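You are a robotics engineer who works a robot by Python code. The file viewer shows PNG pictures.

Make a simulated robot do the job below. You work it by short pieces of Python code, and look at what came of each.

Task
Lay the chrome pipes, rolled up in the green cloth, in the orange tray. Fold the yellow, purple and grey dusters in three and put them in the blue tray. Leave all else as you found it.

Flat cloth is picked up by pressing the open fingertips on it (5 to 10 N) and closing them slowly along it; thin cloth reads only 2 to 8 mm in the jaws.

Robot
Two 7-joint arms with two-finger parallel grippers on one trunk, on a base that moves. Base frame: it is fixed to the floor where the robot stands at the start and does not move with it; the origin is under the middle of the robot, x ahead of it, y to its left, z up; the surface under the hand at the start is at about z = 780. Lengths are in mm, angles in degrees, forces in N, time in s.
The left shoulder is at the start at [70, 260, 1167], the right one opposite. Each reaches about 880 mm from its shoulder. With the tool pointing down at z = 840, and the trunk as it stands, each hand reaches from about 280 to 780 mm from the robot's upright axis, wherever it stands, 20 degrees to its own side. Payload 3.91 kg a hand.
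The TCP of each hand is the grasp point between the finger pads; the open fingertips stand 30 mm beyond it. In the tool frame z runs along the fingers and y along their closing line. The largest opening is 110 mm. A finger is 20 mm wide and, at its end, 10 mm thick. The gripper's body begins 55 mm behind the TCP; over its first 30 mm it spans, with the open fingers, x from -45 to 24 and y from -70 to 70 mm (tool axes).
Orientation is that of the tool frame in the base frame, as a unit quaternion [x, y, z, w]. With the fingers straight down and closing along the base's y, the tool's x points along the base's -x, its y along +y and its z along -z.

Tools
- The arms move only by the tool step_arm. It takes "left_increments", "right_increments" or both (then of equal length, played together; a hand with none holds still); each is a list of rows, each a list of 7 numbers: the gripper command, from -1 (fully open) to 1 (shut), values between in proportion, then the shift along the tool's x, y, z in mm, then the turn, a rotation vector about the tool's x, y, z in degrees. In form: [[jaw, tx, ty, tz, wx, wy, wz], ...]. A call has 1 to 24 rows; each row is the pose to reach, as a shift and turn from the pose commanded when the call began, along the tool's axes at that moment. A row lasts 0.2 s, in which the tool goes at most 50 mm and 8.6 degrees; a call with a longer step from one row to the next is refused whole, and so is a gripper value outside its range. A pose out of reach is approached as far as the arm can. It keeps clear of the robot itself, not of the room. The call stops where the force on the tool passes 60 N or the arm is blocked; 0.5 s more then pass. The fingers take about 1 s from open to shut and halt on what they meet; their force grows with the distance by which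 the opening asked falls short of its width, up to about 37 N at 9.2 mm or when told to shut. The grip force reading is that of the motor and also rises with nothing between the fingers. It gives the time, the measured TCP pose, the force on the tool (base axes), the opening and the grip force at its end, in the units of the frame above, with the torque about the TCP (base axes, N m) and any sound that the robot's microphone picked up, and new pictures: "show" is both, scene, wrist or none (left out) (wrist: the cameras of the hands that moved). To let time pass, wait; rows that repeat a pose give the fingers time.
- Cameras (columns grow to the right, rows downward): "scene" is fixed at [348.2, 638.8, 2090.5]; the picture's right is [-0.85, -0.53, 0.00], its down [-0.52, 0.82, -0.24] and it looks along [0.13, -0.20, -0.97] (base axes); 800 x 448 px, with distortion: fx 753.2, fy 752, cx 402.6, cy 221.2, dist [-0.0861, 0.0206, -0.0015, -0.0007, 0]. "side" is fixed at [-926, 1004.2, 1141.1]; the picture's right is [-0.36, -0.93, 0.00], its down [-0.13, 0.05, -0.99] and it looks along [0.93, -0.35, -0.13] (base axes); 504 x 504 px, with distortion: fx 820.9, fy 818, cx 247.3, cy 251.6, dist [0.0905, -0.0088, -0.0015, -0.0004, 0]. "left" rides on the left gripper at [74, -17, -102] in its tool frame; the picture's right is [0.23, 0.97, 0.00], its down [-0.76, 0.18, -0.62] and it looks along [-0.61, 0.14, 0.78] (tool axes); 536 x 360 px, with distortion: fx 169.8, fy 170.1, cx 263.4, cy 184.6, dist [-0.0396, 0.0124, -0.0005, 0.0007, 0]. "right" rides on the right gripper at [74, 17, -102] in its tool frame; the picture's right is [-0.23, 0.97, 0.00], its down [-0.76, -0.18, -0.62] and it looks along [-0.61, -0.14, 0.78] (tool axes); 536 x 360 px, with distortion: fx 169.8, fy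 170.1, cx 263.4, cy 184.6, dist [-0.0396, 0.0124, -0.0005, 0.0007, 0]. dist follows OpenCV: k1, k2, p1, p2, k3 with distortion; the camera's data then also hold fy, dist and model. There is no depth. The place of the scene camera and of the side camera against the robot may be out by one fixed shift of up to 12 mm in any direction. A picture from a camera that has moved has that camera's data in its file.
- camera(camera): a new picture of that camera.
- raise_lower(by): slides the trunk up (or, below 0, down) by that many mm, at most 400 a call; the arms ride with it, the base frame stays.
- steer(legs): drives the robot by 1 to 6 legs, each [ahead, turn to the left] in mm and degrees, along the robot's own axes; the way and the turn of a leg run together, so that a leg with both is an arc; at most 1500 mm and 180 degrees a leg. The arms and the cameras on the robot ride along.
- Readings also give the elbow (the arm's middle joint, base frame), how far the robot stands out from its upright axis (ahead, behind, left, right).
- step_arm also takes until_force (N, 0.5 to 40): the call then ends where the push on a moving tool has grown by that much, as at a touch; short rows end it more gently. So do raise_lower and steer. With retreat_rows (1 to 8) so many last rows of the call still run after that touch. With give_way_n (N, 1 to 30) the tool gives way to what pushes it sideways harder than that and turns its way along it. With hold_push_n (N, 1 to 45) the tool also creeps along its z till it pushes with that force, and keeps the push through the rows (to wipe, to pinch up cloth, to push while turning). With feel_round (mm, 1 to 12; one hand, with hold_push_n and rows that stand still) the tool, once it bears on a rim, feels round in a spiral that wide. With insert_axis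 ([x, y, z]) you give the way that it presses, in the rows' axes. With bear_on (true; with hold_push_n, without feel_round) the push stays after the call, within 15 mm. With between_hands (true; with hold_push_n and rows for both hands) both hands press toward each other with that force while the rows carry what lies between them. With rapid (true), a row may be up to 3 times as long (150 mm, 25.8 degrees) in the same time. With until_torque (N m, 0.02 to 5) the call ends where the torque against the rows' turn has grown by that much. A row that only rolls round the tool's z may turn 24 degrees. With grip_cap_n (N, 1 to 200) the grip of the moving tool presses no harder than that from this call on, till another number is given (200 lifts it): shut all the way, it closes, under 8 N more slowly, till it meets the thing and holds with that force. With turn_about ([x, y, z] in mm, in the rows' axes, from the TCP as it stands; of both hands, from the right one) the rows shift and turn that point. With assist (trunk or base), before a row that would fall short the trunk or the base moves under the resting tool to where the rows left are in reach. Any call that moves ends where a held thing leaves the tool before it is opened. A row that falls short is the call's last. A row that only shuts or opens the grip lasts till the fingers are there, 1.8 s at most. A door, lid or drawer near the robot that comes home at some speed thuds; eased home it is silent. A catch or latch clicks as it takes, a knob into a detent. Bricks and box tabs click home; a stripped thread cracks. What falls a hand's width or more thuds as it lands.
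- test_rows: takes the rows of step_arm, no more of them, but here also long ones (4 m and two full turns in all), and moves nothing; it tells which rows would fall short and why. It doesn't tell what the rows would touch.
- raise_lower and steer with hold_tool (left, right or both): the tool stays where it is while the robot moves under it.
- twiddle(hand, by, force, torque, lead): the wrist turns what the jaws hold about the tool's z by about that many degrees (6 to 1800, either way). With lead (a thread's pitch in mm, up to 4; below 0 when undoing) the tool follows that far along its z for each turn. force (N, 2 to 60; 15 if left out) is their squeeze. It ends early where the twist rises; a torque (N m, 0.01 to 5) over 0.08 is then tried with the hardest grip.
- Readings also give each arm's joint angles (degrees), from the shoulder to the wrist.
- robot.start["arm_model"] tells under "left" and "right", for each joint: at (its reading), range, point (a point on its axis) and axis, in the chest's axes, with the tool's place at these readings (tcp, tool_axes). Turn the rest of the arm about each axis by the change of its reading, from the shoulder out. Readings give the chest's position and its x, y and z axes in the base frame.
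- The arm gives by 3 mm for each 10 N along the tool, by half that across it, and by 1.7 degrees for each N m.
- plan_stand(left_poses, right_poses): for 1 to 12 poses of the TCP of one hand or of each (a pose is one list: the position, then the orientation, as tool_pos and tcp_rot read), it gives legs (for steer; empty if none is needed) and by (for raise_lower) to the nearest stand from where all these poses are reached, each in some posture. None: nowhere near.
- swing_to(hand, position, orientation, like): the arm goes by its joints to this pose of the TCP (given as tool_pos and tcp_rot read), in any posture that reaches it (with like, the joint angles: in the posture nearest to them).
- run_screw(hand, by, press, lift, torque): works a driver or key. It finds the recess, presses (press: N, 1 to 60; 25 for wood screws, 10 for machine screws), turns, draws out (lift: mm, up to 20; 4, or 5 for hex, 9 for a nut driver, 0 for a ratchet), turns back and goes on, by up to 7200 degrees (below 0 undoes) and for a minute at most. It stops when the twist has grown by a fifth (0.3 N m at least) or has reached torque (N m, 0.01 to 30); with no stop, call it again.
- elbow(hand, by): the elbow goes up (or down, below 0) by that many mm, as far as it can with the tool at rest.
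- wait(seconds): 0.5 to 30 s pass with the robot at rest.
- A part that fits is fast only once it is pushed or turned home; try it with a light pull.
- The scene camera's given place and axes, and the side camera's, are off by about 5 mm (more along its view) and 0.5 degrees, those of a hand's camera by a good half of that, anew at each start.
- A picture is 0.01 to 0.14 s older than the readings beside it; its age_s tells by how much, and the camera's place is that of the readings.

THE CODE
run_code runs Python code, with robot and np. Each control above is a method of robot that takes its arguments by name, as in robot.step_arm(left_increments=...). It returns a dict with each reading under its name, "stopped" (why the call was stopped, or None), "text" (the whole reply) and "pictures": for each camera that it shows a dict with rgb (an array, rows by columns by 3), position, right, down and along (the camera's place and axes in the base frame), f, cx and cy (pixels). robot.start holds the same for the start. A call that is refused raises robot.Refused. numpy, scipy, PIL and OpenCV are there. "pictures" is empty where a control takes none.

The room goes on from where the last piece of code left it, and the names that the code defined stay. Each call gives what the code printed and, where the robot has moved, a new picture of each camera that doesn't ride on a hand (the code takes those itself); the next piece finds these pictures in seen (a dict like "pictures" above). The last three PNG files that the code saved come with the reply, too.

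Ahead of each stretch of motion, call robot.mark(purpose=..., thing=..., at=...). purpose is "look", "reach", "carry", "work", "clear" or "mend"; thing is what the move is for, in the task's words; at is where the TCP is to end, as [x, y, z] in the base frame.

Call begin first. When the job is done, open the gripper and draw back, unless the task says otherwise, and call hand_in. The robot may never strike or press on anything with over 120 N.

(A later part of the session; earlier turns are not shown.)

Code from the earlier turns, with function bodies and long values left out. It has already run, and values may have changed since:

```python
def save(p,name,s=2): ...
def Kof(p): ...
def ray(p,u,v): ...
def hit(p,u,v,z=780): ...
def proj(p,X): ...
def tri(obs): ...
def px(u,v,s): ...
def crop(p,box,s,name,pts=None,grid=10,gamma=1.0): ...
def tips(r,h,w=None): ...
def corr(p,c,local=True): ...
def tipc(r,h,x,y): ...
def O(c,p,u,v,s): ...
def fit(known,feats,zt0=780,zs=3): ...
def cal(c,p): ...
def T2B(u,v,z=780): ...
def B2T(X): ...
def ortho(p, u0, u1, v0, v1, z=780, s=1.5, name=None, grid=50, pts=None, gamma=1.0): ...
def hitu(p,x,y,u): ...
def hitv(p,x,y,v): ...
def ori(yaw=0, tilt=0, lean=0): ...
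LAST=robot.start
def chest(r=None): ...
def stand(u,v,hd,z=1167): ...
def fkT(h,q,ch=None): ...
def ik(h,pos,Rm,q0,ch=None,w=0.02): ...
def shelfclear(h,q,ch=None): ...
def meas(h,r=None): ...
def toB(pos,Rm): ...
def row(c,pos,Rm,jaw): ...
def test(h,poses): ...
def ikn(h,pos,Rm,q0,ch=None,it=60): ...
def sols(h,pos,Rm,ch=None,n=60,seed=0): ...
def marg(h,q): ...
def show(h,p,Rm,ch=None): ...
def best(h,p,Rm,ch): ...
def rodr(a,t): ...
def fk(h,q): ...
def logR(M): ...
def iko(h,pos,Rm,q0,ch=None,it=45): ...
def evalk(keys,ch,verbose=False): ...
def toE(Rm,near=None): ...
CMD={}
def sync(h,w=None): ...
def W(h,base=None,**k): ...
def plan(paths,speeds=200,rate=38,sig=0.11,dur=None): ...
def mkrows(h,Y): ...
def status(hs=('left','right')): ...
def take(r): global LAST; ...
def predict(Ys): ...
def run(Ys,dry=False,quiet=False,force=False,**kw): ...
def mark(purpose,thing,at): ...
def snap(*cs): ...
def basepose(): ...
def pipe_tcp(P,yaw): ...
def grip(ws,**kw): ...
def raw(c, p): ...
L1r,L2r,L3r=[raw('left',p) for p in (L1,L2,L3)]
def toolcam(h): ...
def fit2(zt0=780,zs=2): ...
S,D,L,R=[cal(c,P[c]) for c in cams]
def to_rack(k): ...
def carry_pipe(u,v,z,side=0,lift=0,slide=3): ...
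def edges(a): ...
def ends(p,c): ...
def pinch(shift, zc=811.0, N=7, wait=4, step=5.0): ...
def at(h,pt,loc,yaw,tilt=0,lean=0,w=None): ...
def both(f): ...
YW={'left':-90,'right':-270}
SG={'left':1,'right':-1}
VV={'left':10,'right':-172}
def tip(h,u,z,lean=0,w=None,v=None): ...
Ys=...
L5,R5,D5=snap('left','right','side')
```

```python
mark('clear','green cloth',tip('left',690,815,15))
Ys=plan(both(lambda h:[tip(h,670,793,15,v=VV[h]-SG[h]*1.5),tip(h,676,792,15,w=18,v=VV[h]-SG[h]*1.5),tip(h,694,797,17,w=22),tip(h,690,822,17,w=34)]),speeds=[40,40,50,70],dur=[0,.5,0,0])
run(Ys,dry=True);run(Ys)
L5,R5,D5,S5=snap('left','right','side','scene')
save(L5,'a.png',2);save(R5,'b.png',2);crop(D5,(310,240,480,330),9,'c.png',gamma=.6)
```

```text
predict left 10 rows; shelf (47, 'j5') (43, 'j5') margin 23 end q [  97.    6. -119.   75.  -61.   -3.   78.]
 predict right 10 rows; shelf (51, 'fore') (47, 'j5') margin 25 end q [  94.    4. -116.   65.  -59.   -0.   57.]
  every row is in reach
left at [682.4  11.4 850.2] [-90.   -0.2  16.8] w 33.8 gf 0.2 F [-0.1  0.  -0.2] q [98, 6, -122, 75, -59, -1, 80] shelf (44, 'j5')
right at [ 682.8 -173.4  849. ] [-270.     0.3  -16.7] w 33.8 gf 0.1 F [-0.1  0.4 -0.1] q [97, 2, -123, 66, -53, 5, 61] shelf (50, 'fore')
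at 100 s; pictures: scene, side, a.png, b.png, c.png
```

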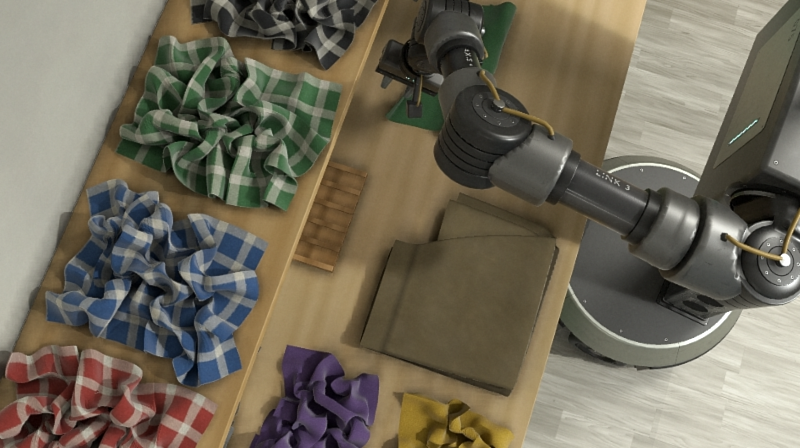

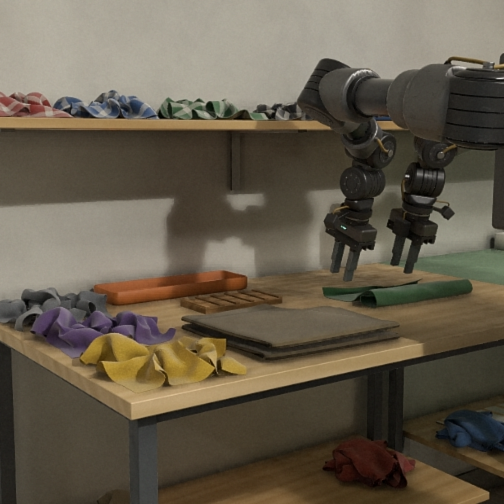

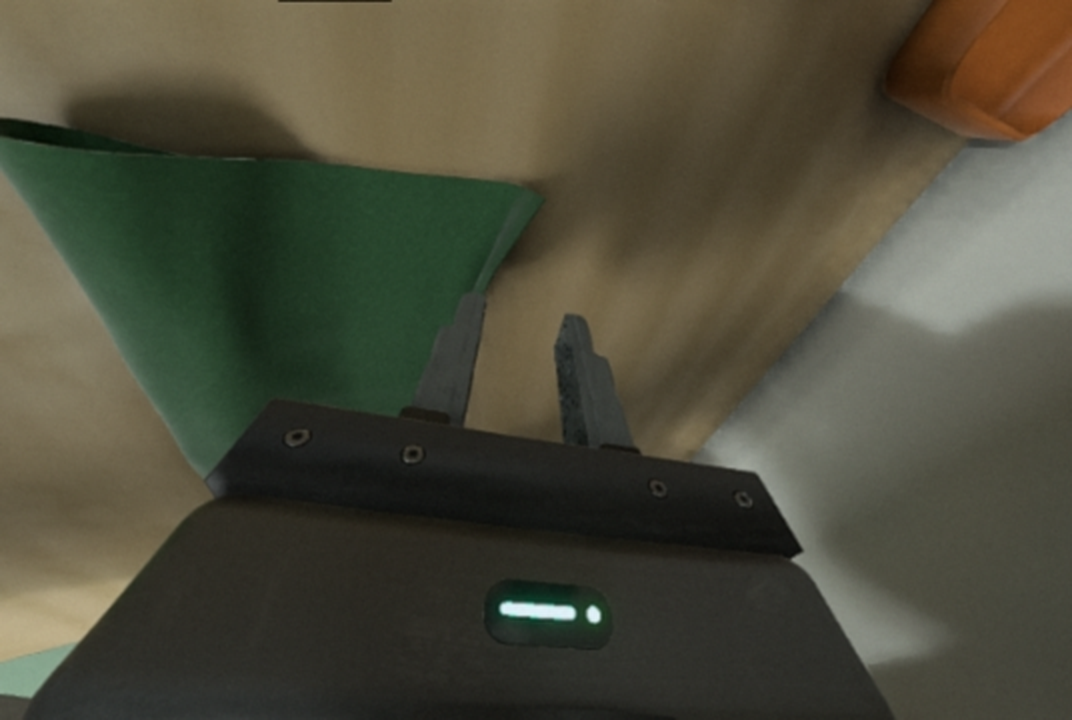

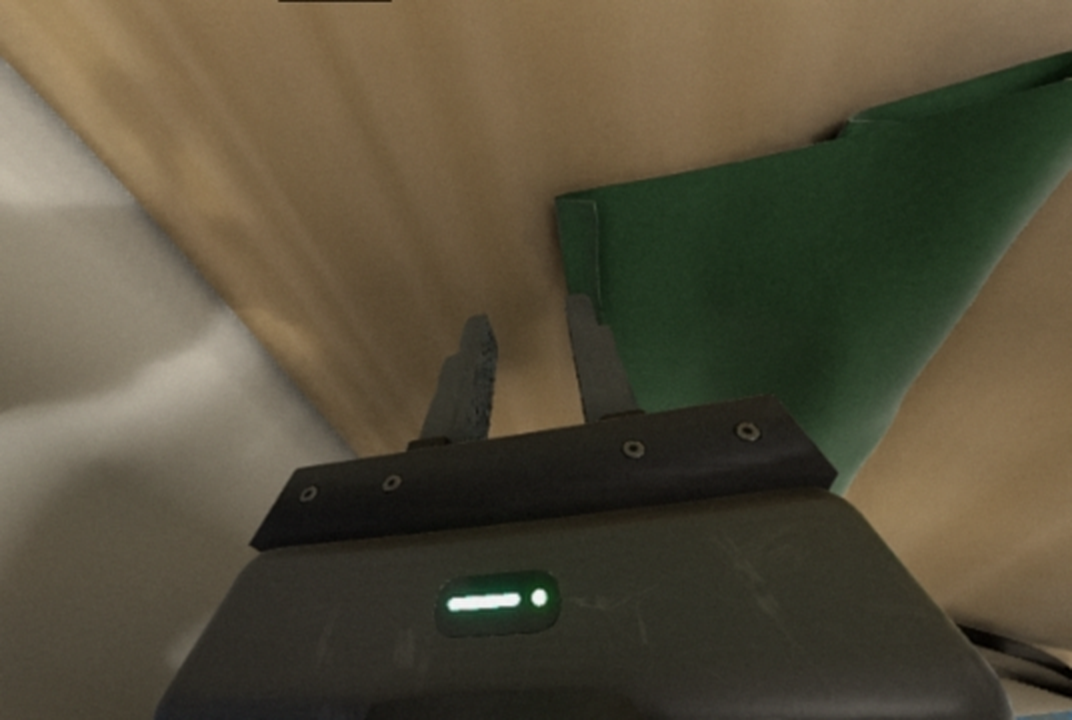

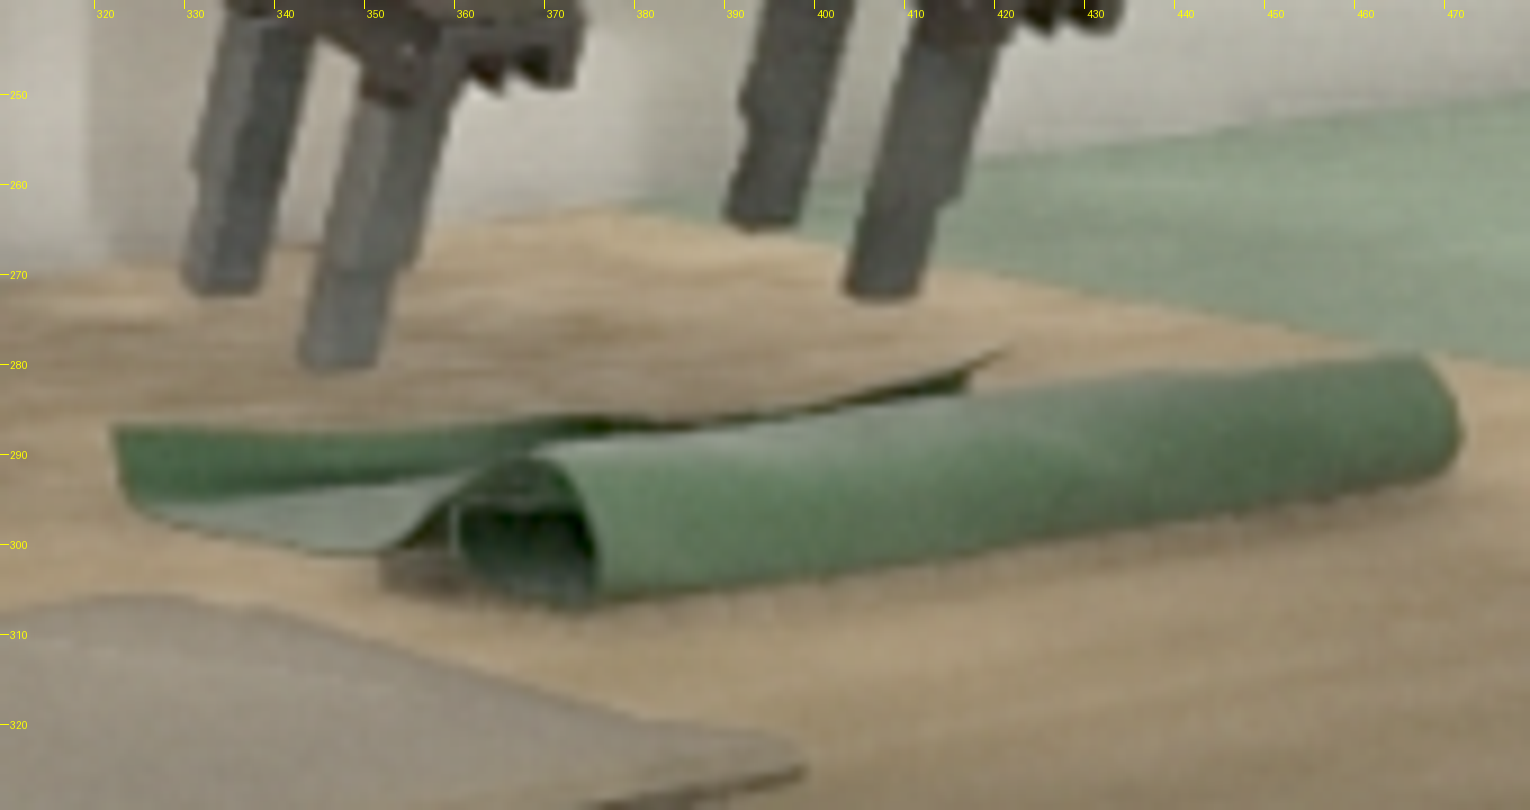

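```python
for q in [(376,301),(360,299),(368,290.5),(325,296.5),(322,286.5)]: print(q,hitv(D5,*q,53))
print(hitv(D5,472,288,-224))
for nm,p,qs in [('L',L5,[(120,335),(165,420),(200,470)]),('R',R5,[(1000,255),(900,395),(850,480)])]:
    print(nm,[B2T(hit(p,*px(*q,2),798)) for q in qs])
ortho(L5,500,1000,-150,250,z=808,s=2.4,name='a.png',grid=20,gamma=.7)
# tray path
def traypath(ch,show=True):
    q=np.array([96,5,-120,90,-55,0,90.]);out=[]
    for u,z,ln in [(600,900,10),(680,850,25),(760,835,30),(860,830,30),(915,822,28),(922,797,22),(915,850,30)]:
        x=at('left',(u,304,z),(0,0,30),-90,0,ln);q,e=iko('left',x[:3],ori(*x[3:6]),q,ch)
        out.append((marg('left',q) if e<1 else -99,shelfclear('left',q,ch)[0]))
    return out,q.round(),fkT('left',q,ch)[2][3].round()
for sd in [(148,115,-10),(110,115,-10),(107,-15,-7.5)]:
    for z in (1167,1067,987): print(sd,z,*traypath(stand(*sd,z)))
```

```text
(376, 301) [534.   53.  795.8]
(360, 299) [580.9  53.  792.1]
(368, 290.5) [557.7  53.  813.7]
(325, 296.5) [691.5  53.  779.1]
(322, 286.5) [701.9  53.  799.7]
[ 524.3 -224.   793.7]
L [array([534.1, -17.5, 798. ]), array([531.1, -67.6, 798. ]), array([ 532.3, -109.8,  798. ])]
R [array([ 530.9, -176.1,  798. ]), array([ 533. , -110.7,  798. ]), array([531.4, -41.4, 798. ])]
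(148, 115, -10) 1167 [(5, 80), (14, 37), (23, 2), (28, -38), (30, -42), (29, -35), (29, -52)] [  94.   32. -111.   76.  -55.  -17.   53.] [ 623.  475. 1179.]
(148, 115, -10) 1067 [(5, 84), (9, 71), (20, 18), (24, -27), (25, -29), (24, -19), (25, -47)] [ 108.   31. -117.   80.  -59.   -7.   59.] [ 613.  472. 1158.]
(148, 115, -10) 987 [(10, 84), (11, 84), (19, 33), (21, -13), (22, -13), (21, 0), (22, -31)] [ 118.   29. -121.   79.  -62.    1.   60.] [ 596.  463. 1134.]
(110, 115, -10) 1167 [(13, 84), (21, 55), (25, 8), (30, -27), (31, -30), (29, -19), (30, -49)] [  92.   28. -108.   63.  -54.  -12.   45.] [ 593.  448. 1167.]
(110, 115, -10) 1067 [(13, 84), (18, 73), (21, 21), (25, -18), (26, -17), (24, -4), (25, -36)] [ 105.   27. -116.   67.  -59.   -4.   51.] [ 585.  447. 1144.]
(110, 115, -10) 987 [(17, 84), (18, 84), (20, 35), (22, -7), (23, -3), (21, 14), (22, -23)] [ 114.   25. -120.   65.  -62.    5.   52.] [ 572.  436. 1118.]
(107, -15, -7.5) 1167 [(15, 84), (23, 61), (30, 18), (33, -15), (34, -20), (30, -11), (33, -40)] [  90.   37. -105.   58.  -51.   -7.   30.] [ 555.  391. 1158.]
(107, -15, -7.5) 1067 [(12, 84), (17, 75), (23, 26), (27, -9), (28, -8), (26, 5), (27, -28)] [ 103.   36. -113.   61.  -57.   -0.   35.] [ 550.  391. 1130.]
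(107, -15, -7.5) 987 [(9, 84), (14, 84), (19, 37), (23, -2), (23, 4), (21, 22), (23, -17)] [ 113.   34. -118.   59.  -61.    8.   36.] [ 542.  377. 1102.]
at 100 s; pictures: a.png
```

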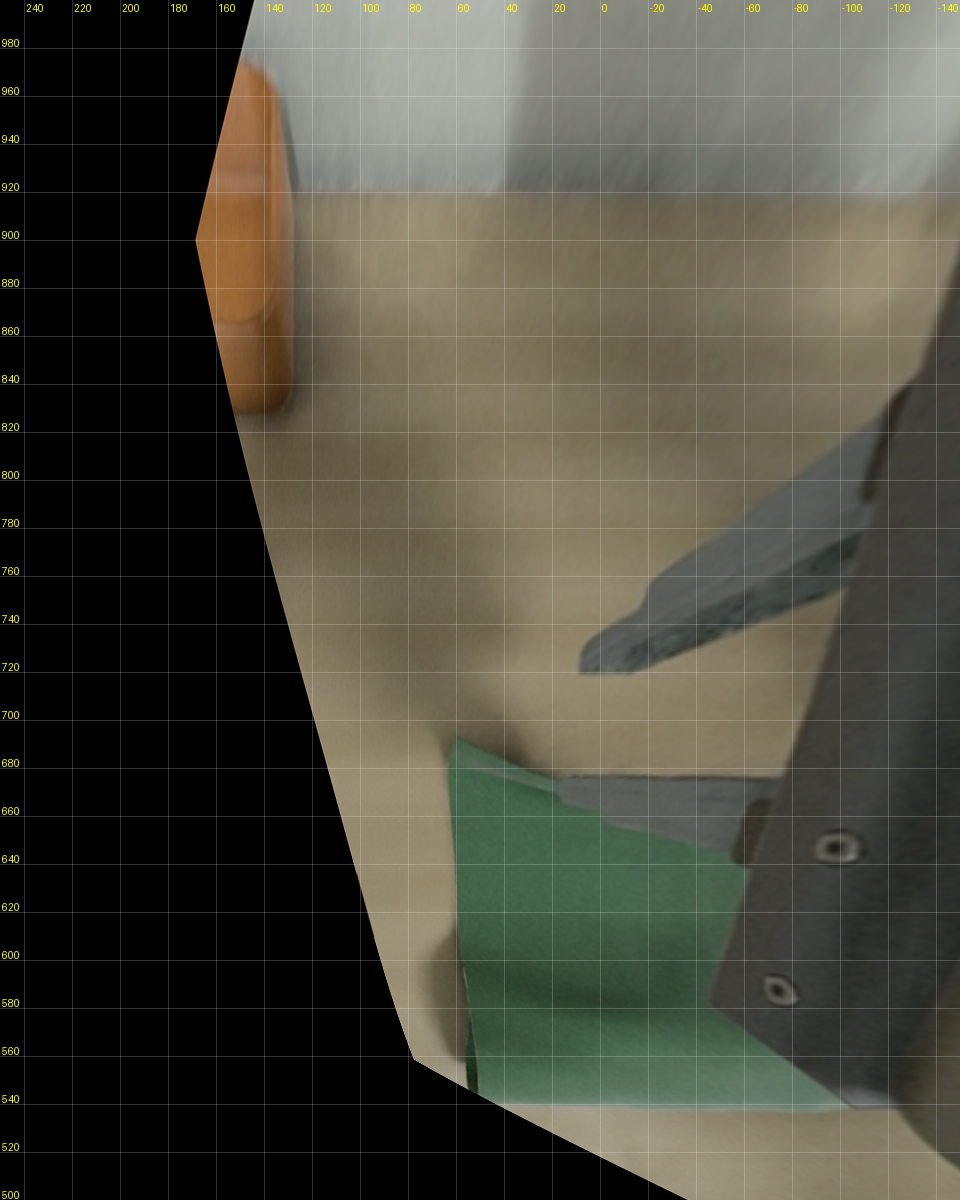

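```python
VV={'left':-20,'right':-156}
def tip2(h,u,z,w=16,lean=0): return at(h,(u,VV[h],z),(0,0,30),YW[h],7,SG[h]*lean,w)
Ys=plan(both(lambda h:[tip2(h,615,832,20,6),tip2(h,579,826),tip2(h,579,817)]),speeds=[120,100,40])
run(Ys,dry=True)
mark('reach','green cloth',tip2('left',579,817))
run(Ys)
L5,R5,D5=snap('left','right','side')
crop(L5,(130,40,400,230),4,'a.png',gamma=.65);crop(R5,(130,40,400,230),4,'b.png',gamma=.65);crop(D5,(310,240,490,330),8,'c.png',gamma=.6)
```

```text
predict left 8 rows; shelf (46, 'fore') (45, 'j5') margin 24 end q [  98.    9. -118.   89.  -57.    9.   89.]
 predict right 8 rows; shelf (53, 'j5') (50, 'j5') margin 26 end q [  98.    9. -118.   82.  -57.   14.   68.]
  every row is in reach
left at [579.8 -15.7 846. ] [-89.8   7.    0.1] w 14.8 gf 0.0 F [ 0.2  0.1 -0.1] q [97, 10, -115, 88, -60, 8, 87] shelf (79, 'j5')
right at [ 580.3 -161.5  845.3] [-270.3    7.3    0.2] w 17.7 gf 0.0 F [ 0.   0.  -0.2] q [97, 10, -116, 81, -59, 13, 66] shelf (82, 'fore')
at 102 s; pictures: scene, side, a.png, b.png, c.png
```

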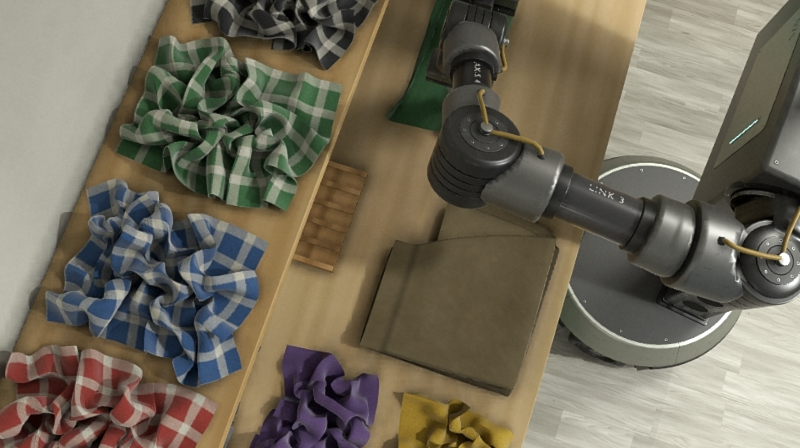

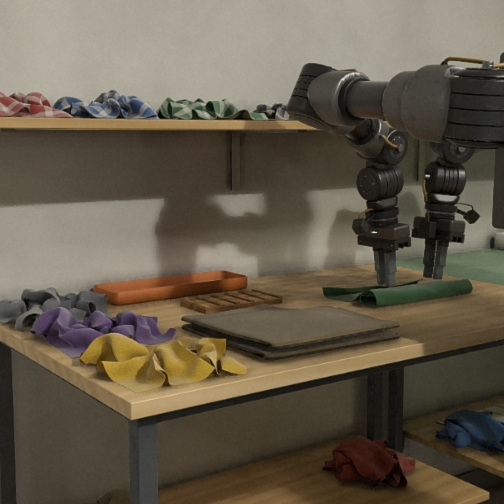

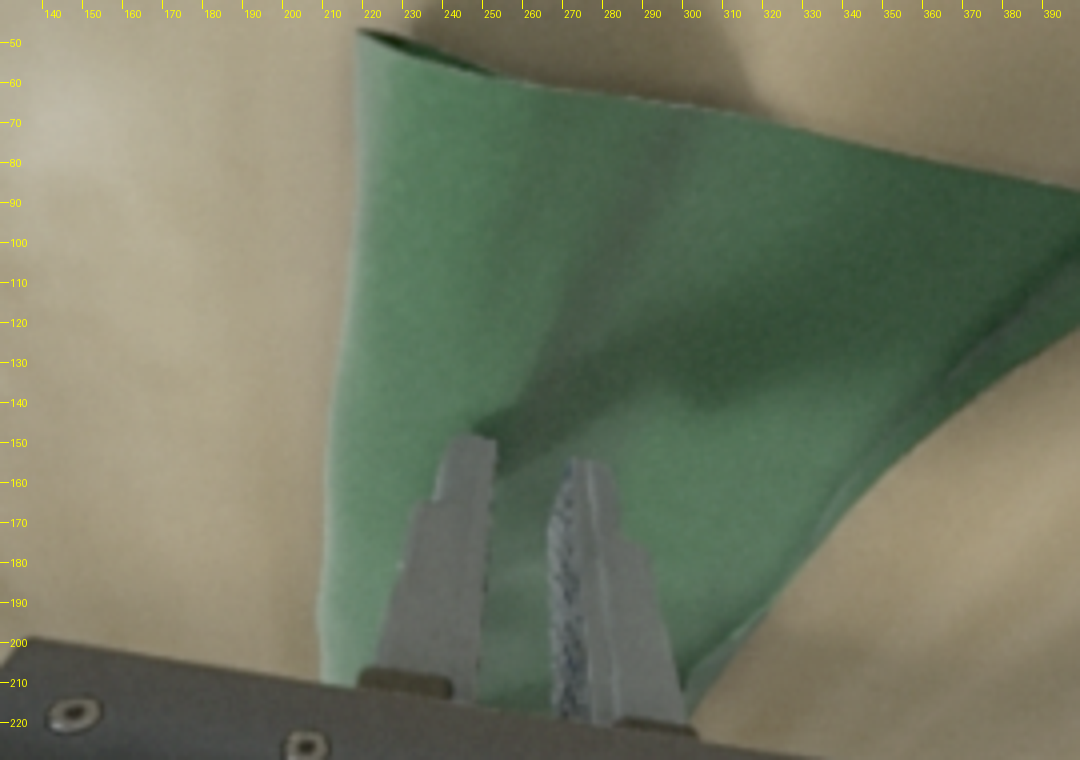

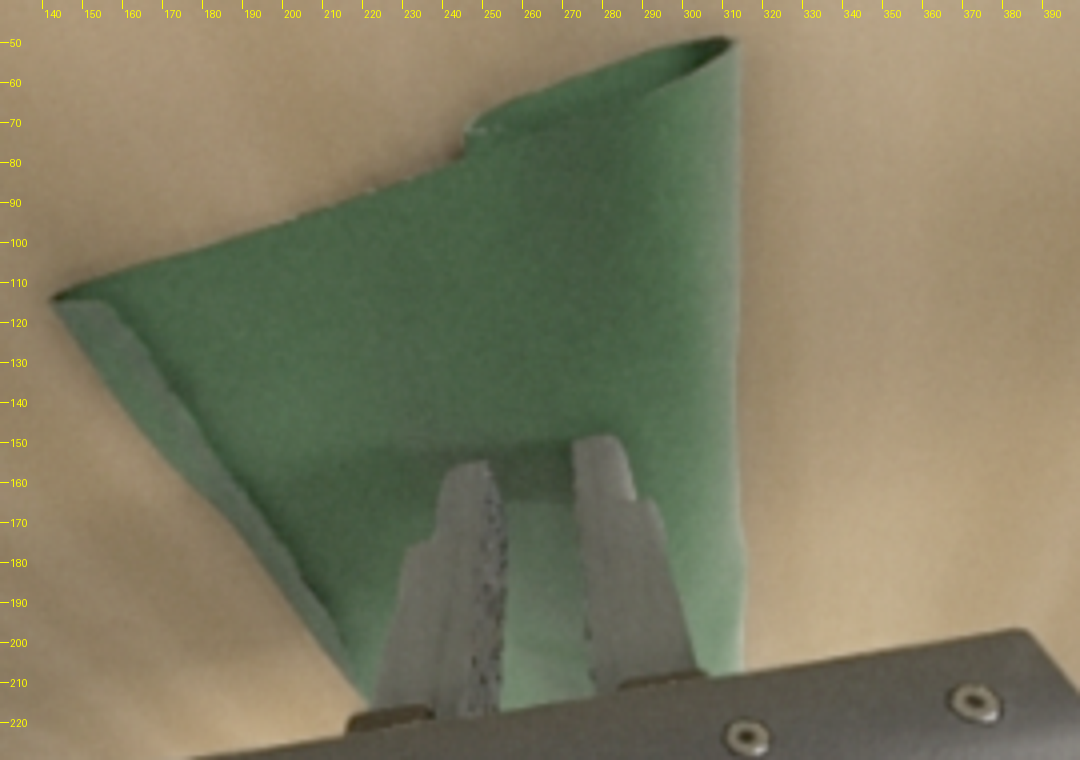

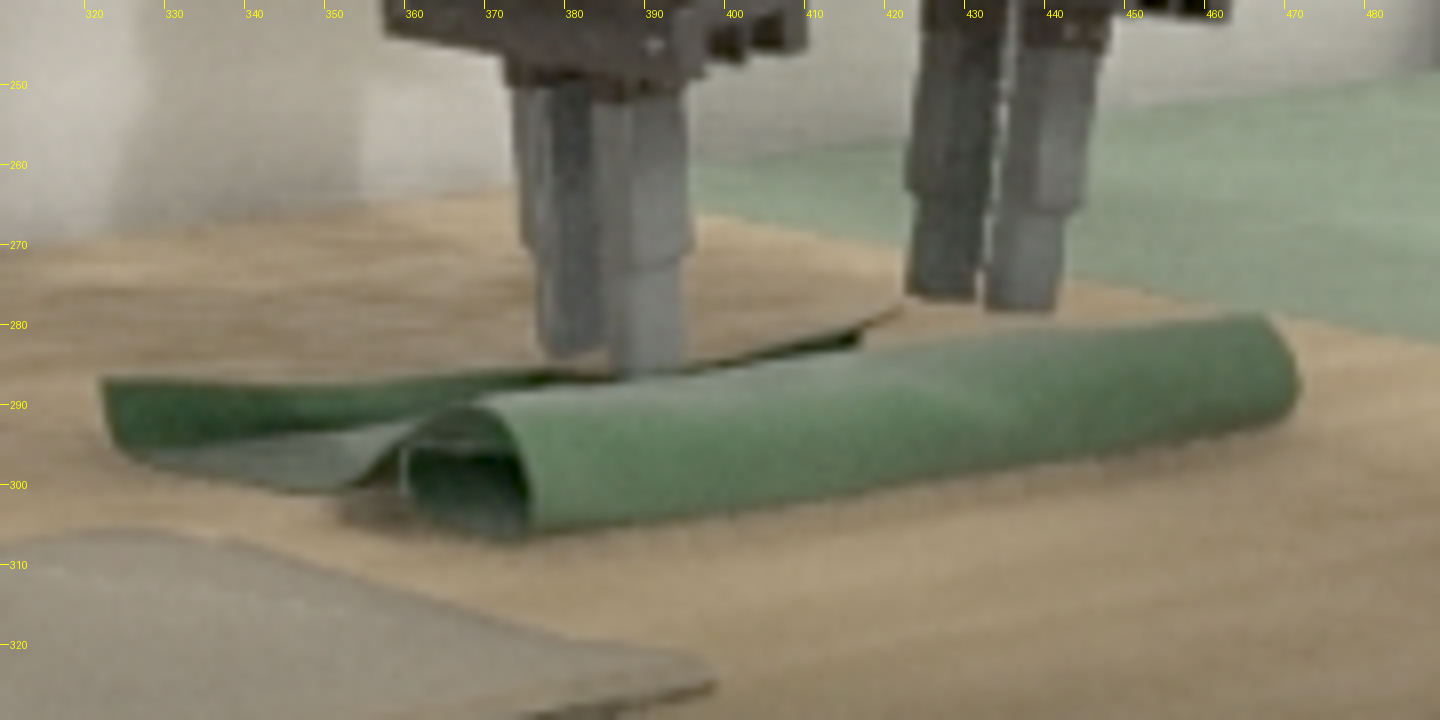

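```python
mark('work','green cloth',W('left',du=-100))
Ys=both(lambda h:np.array([W(h,dz=-2)]*4+[W(h,dz=-2,du=-4.5*i) for i in range(1,11)]))
r=run(Ys,hold_push_n=3)
for h in CMD: CMD[h][2]-=0.3*LAST[h+'_contact_force'][2]
L5,R5,D5=snap('left','right','side')
crop(L5,(130,40,400,230),4,'a.png',gamma=.65);crop(R5,(130,40,400,230),4,'b.png',gamma=.65);crop(D5,(310,240,500,330),8,'c.png',gamma=.6)
```

```text
left at [535.2 -16.1 841.6] [-89.8   6.9   0.5] w 15.1 gf 0.5 F [1.  0.5 2.5] q [96, 11, -113, 98, -61, 2, 95] shelf (116, 'fore')
right at [ 535.8 -160.2  840.9] [-270.2    7.3    0. ] w 14.8 gf 0.7 F [ 0.8 -0.6  3.1] q [96, 13, -114, 93, -60, 7, 73] shelf (120, 'fore')
at 105 s; pictures: scene, side, a.png, b.png, c.png
```

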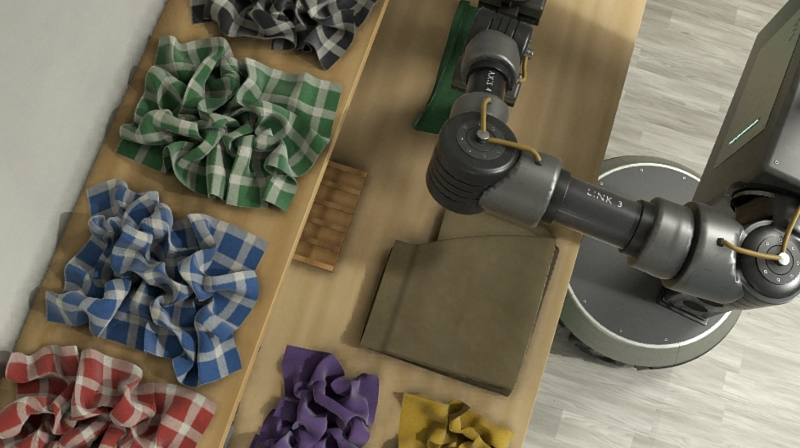

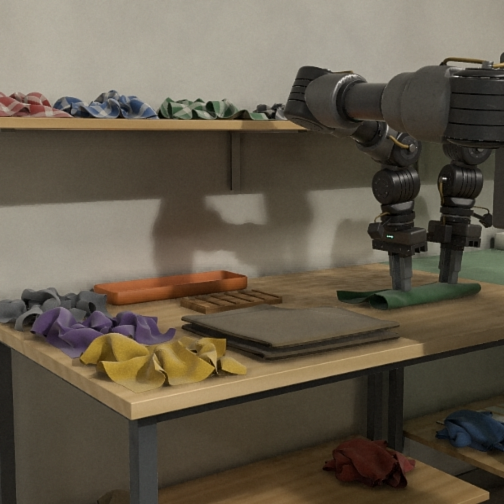

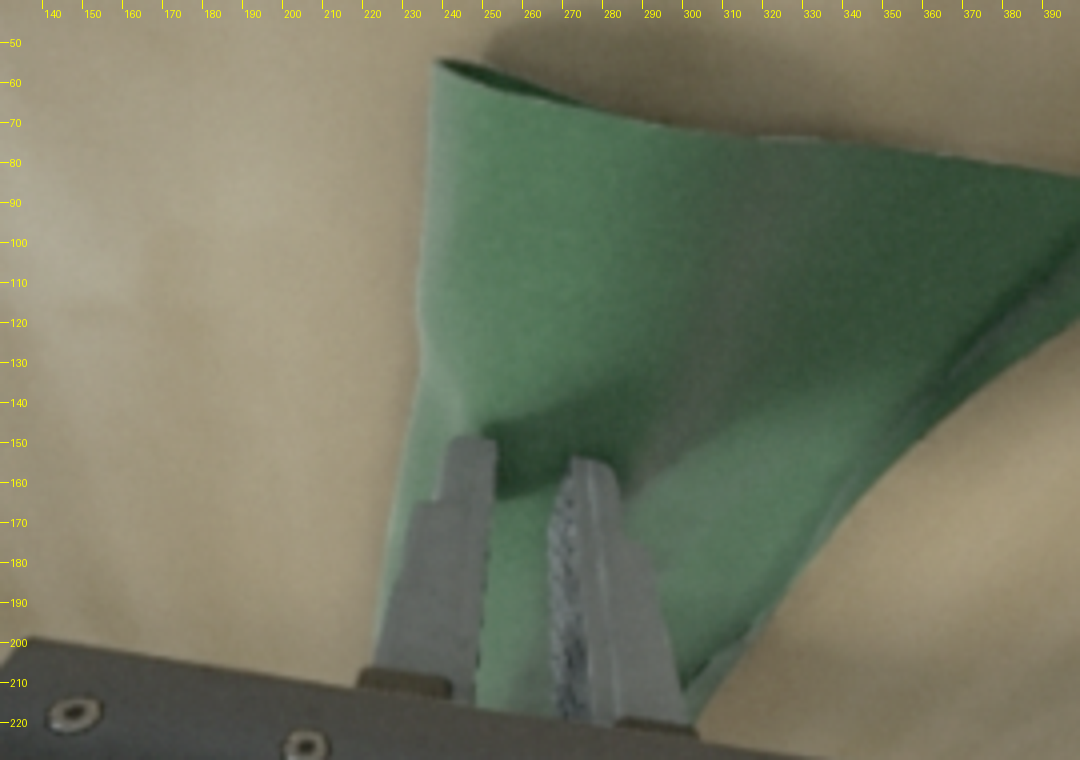

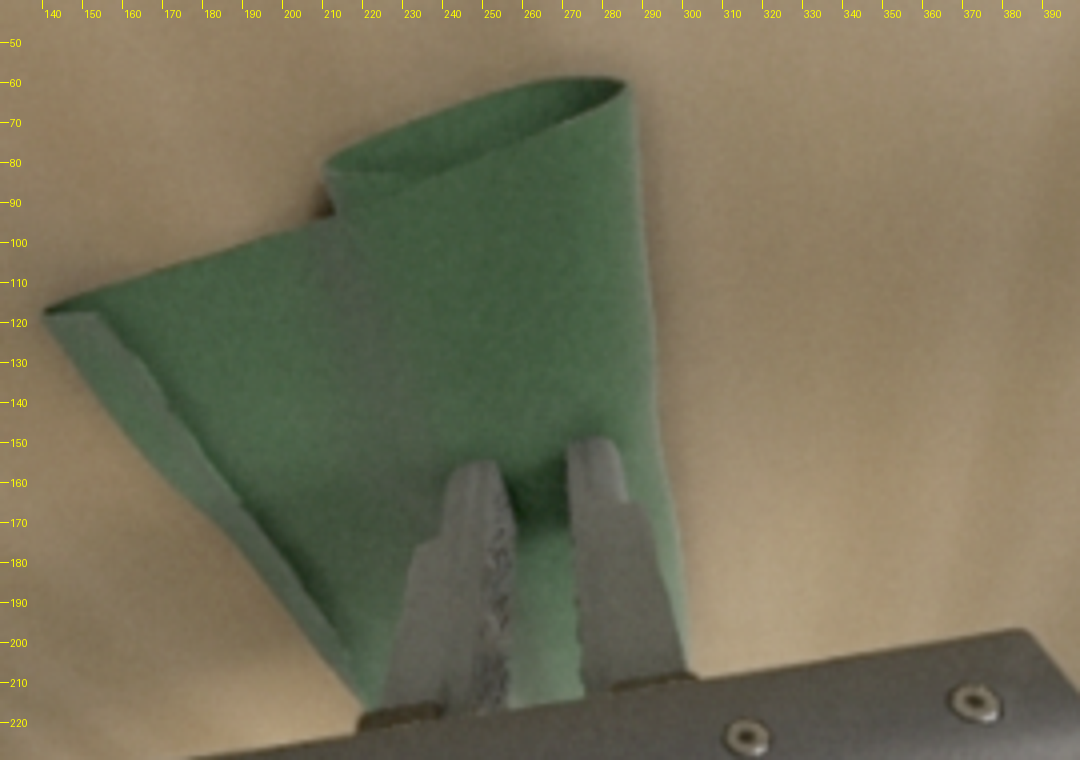

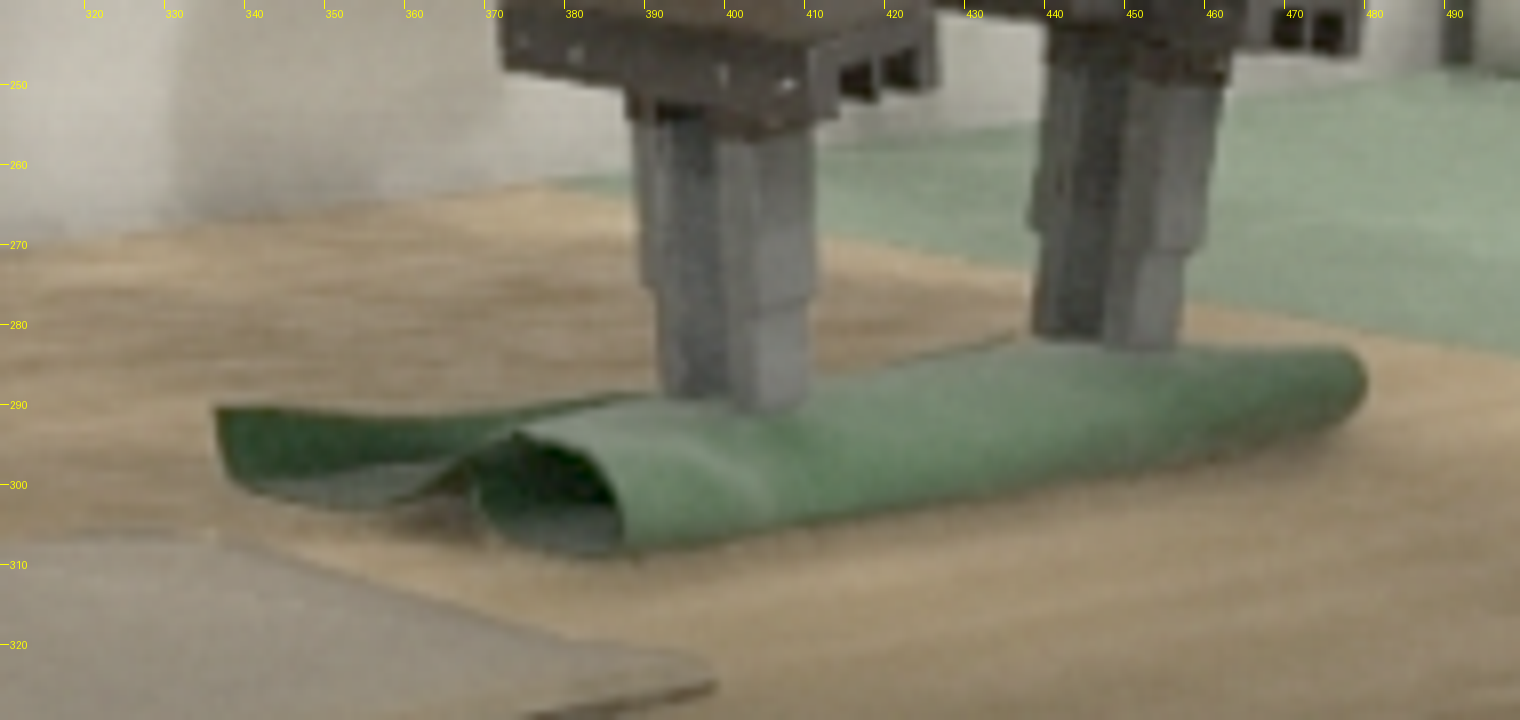

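```python
Ys=both(lambda h:np.array([W(h,du=-4.5*i) for i in range(0,15)]))
r=run(Ys,hold_push_n=3)
for h in CMD: CMD[h][2]-=0.3*LAST[h+'_contact_force'][2]
L5,R5,D5=snap('left','right','side')
crop(L5,(130,20,400,230),4,'a.png',gamma=.65);crop(R5,(130,20,400,230),4,'b.png',gamma=.65);crop(D5,(320,240,504,330),8,'c.png',gamma=.6)
```

```text
left at [471.8 -16.5 837.6] [-89.8   7.    0.2] w 14.8 gf 0.1 F [ 0.   0.1 -0.2] q [94, 10, -111, 110, -63, -5, 106] shelf (123, 'upper')
right at [ 472.5 -159.7  836.6] [-270.3    7.3    0.2] w 14.8 gf 0.0 F [-0.3 -0.2 -0.3] q [95, 17, -112, 108, -61, -1, 83] shelf (173, 'j5')
at 109 s; pictures: scene, side, a.png, b.png, c.png
```

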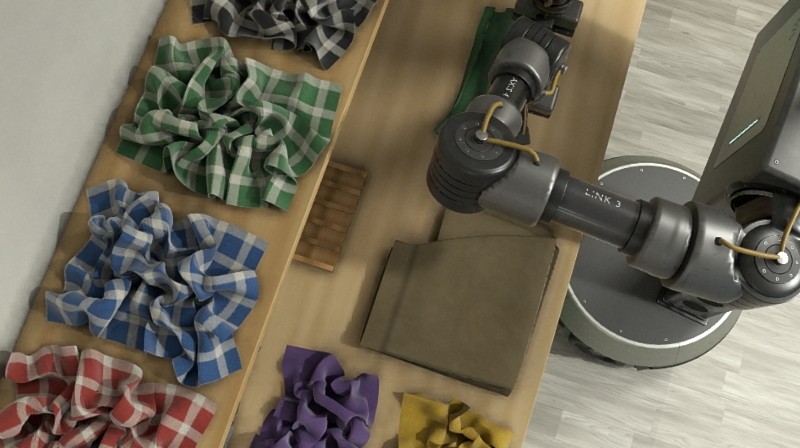

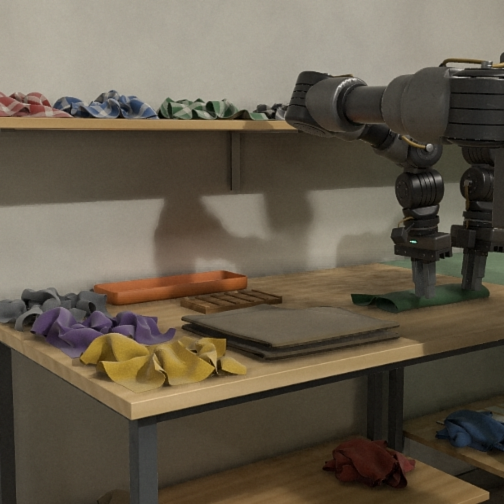

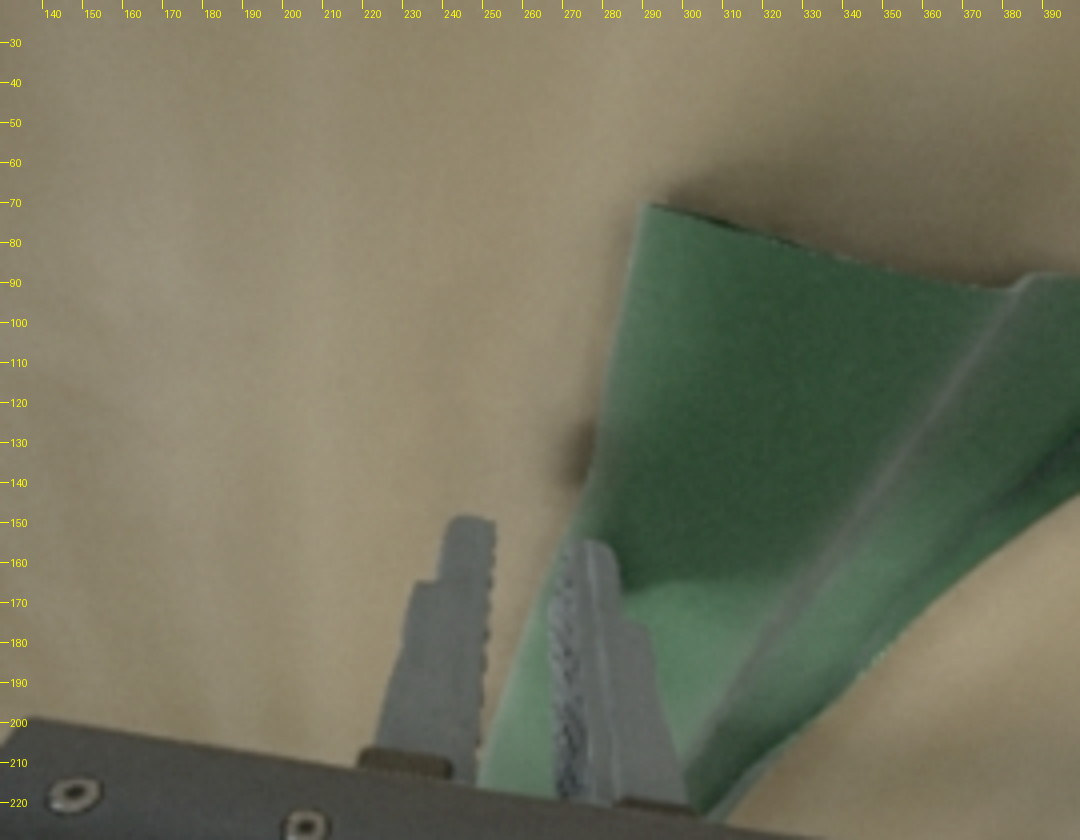

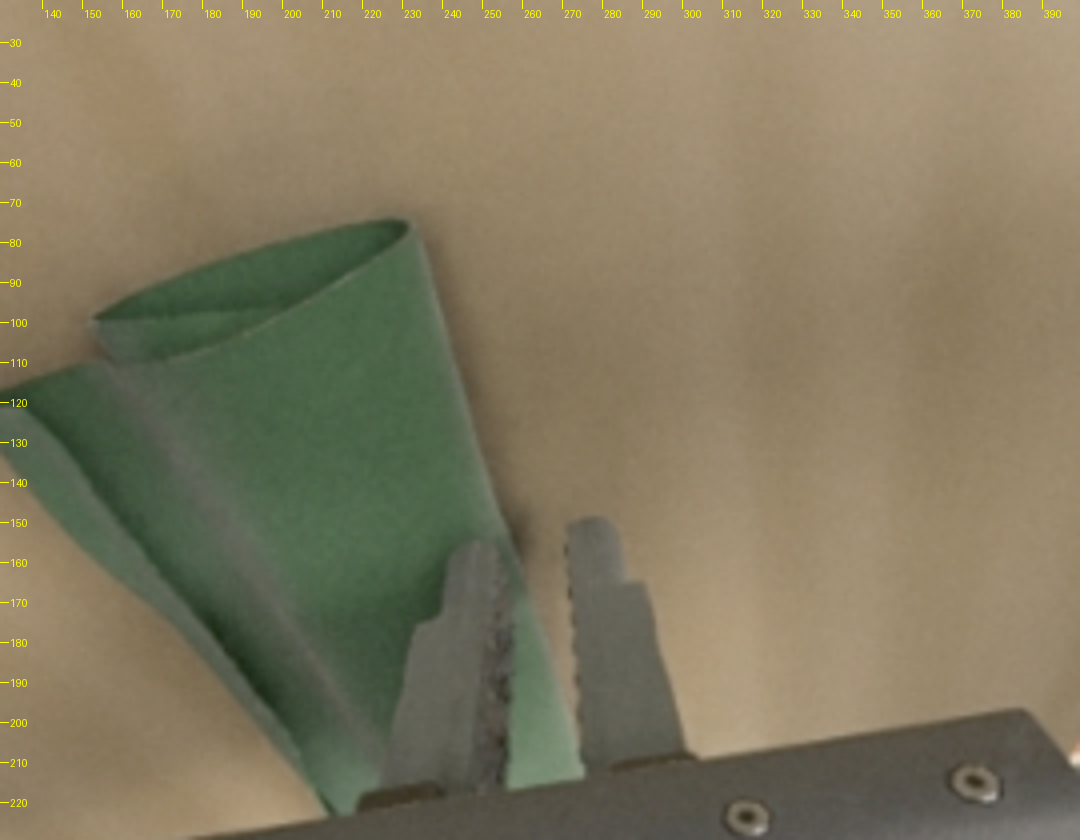

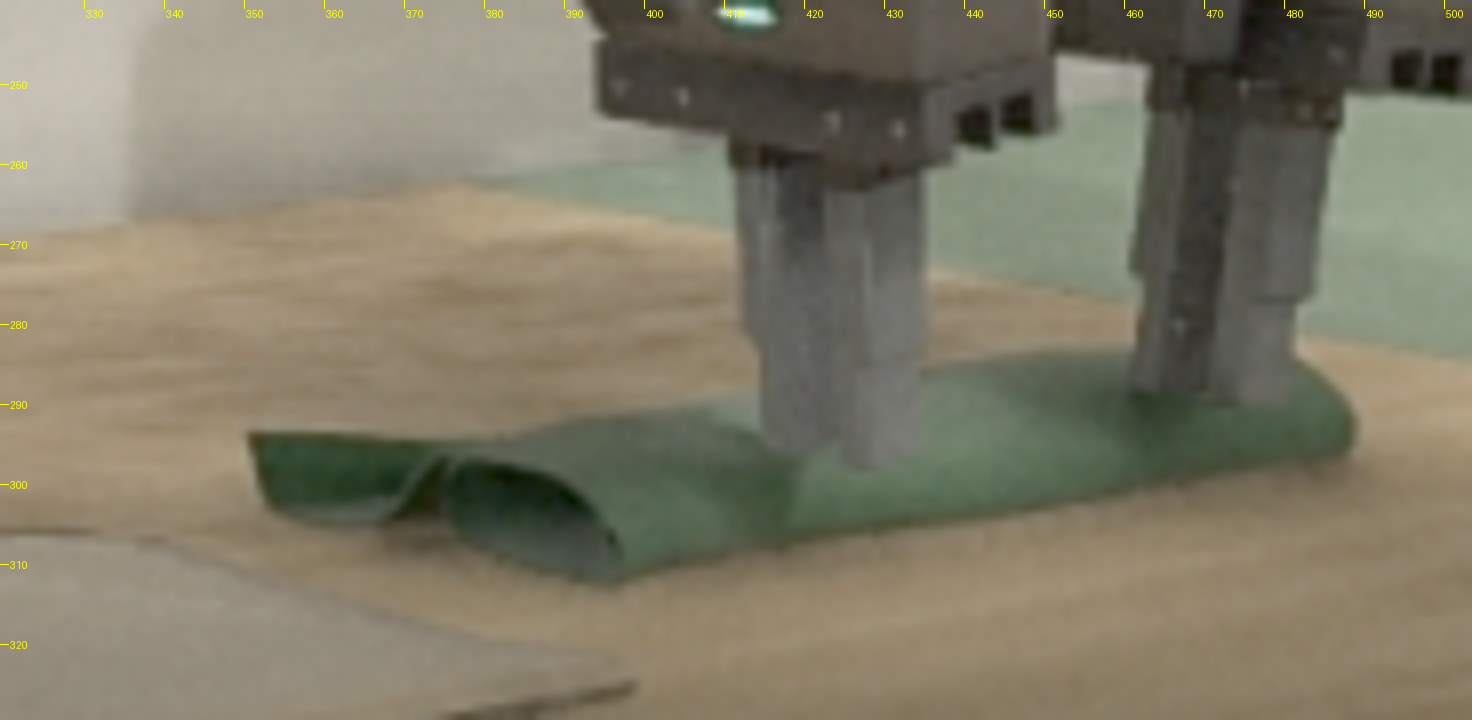

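```python
for q in [(397,311),(375,300),(353,303),(350.5,293.5)]: print(q,hitv(D5,*q,53))
print(hitv(D5,489,293,-224))
def follow(h,poses,q,chs,it=25):
    out=[]
    for x,ch in zip(poses,chs):
        q,e=iko(h,x[:3],ori(*x[3:6]),q,ch,it=it);p=fkT(h,q,ch)[2]
        out.append((marg(h,q) if e<1 else -99,shelfclear(h,q,ch)[0],int(p[3][2]),q.round().astype(int).tolist()))
    return out
T=lambda u,v,z,ln,ti=0:at('left',(u,v,z),(0,0,30),-90,ti,ln,0)
for zc in (1167,1267,1350):
    c0=stand(27.7,-5.4,-7.5,zc);c1=stand(125,-18,-7.5,zc)
    ps=[T(507,-85,782,0),T(507,-85,880,15),T(600,304,880,20),T(700,304,835,22),T(860,304,830,22),T(916,304,795,14),T(905,304,850,25)]
    print(zc)
    for o in follow('left',ps,[30,-10,-25,85,10,-105,-70],[c0,c0,c0,c1,c1,c1,c1],45): print('   ',o)
```

```text
(397, 311) [475.3  53.  785.8]
(375, 300) [537.   53.  797.4]
(353, 303) [601.8  53.  780. ]
(350.5, 293.5) [610.  53. 799.]
[ 478.8 -224.   789.8]
1167
    (-8, 181, 861, [29, -14, -36, 92, 12, -123, -55])
    (-16, 186, 881, [35, -11, -44, 107, 8, -131, -44])
    (-12, 127, 848, [26, 12, 7, 119, 14, -127, -103])
    (-2, 75, 827, [20, 8, 13, 117, 12, -117, -106])
    (16, 53, 903, [41, 9, 11, 79, 11, -99, -107])
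    (28, 79, 978, [55, 11, 10, 46, 0, -87, -97])
    (22, 38, 934, [47, 9, 14, 70, -4, -93, -95])
1267
    (8, 181, 942, [24, -12, -38, 80, 19, -107, -61])
    (-1, 186, 949, [29, -6, -51, 100, 14, -116, -45])
    (5, 127, 916, [16, 9, 7, 112, 21, -110, -109])
    (15, 75, 907, [13, 5, 11, 108, 25, -100, -117])
    (30, 53, 980, [36, 7, 16, 70, 3, -84, -102])
    (16, 24, 1105, [59, 12, 9, 18, -1, -64, -97])
    (38, 38, 1022, [43, 15, 9, 57, -31, -75, -66])
1350
    (9, 181, 1020, [21, -14, -31, 67, 2, -92, -51])
    (13, 186, 1013, [23, -5, -51, 92, 12, -102, -44])
    (20, 127, 986, [12, 3, 11, 103, 23, -95, -116])
    (20, 75, 983, [11, -3, 22, 97, 8, -85, -113])
    (39, 43, 1073, [36, 16, 4, 52, -29, -64, -64])
    (-99, -25, 1194, [60, 13, 9, 1, 0, -48, -98])
    (-25, -52, 1272, [73, 15, 6, -23, -2, -25, -97])
at 109 s; pictures: none, as the robot has not moved
```

```python
crop(L,(310,0,520,240),6,'a.png',gamma=.9);crop(D,(0,280,260,400),6,'b.png',gamma=.7);crop(cal('left',L1r),(340,0,536,250),6,'c.png',gamma=.7)
```

```text
at 109 s; pictures: a.png, b.png, c.png
```

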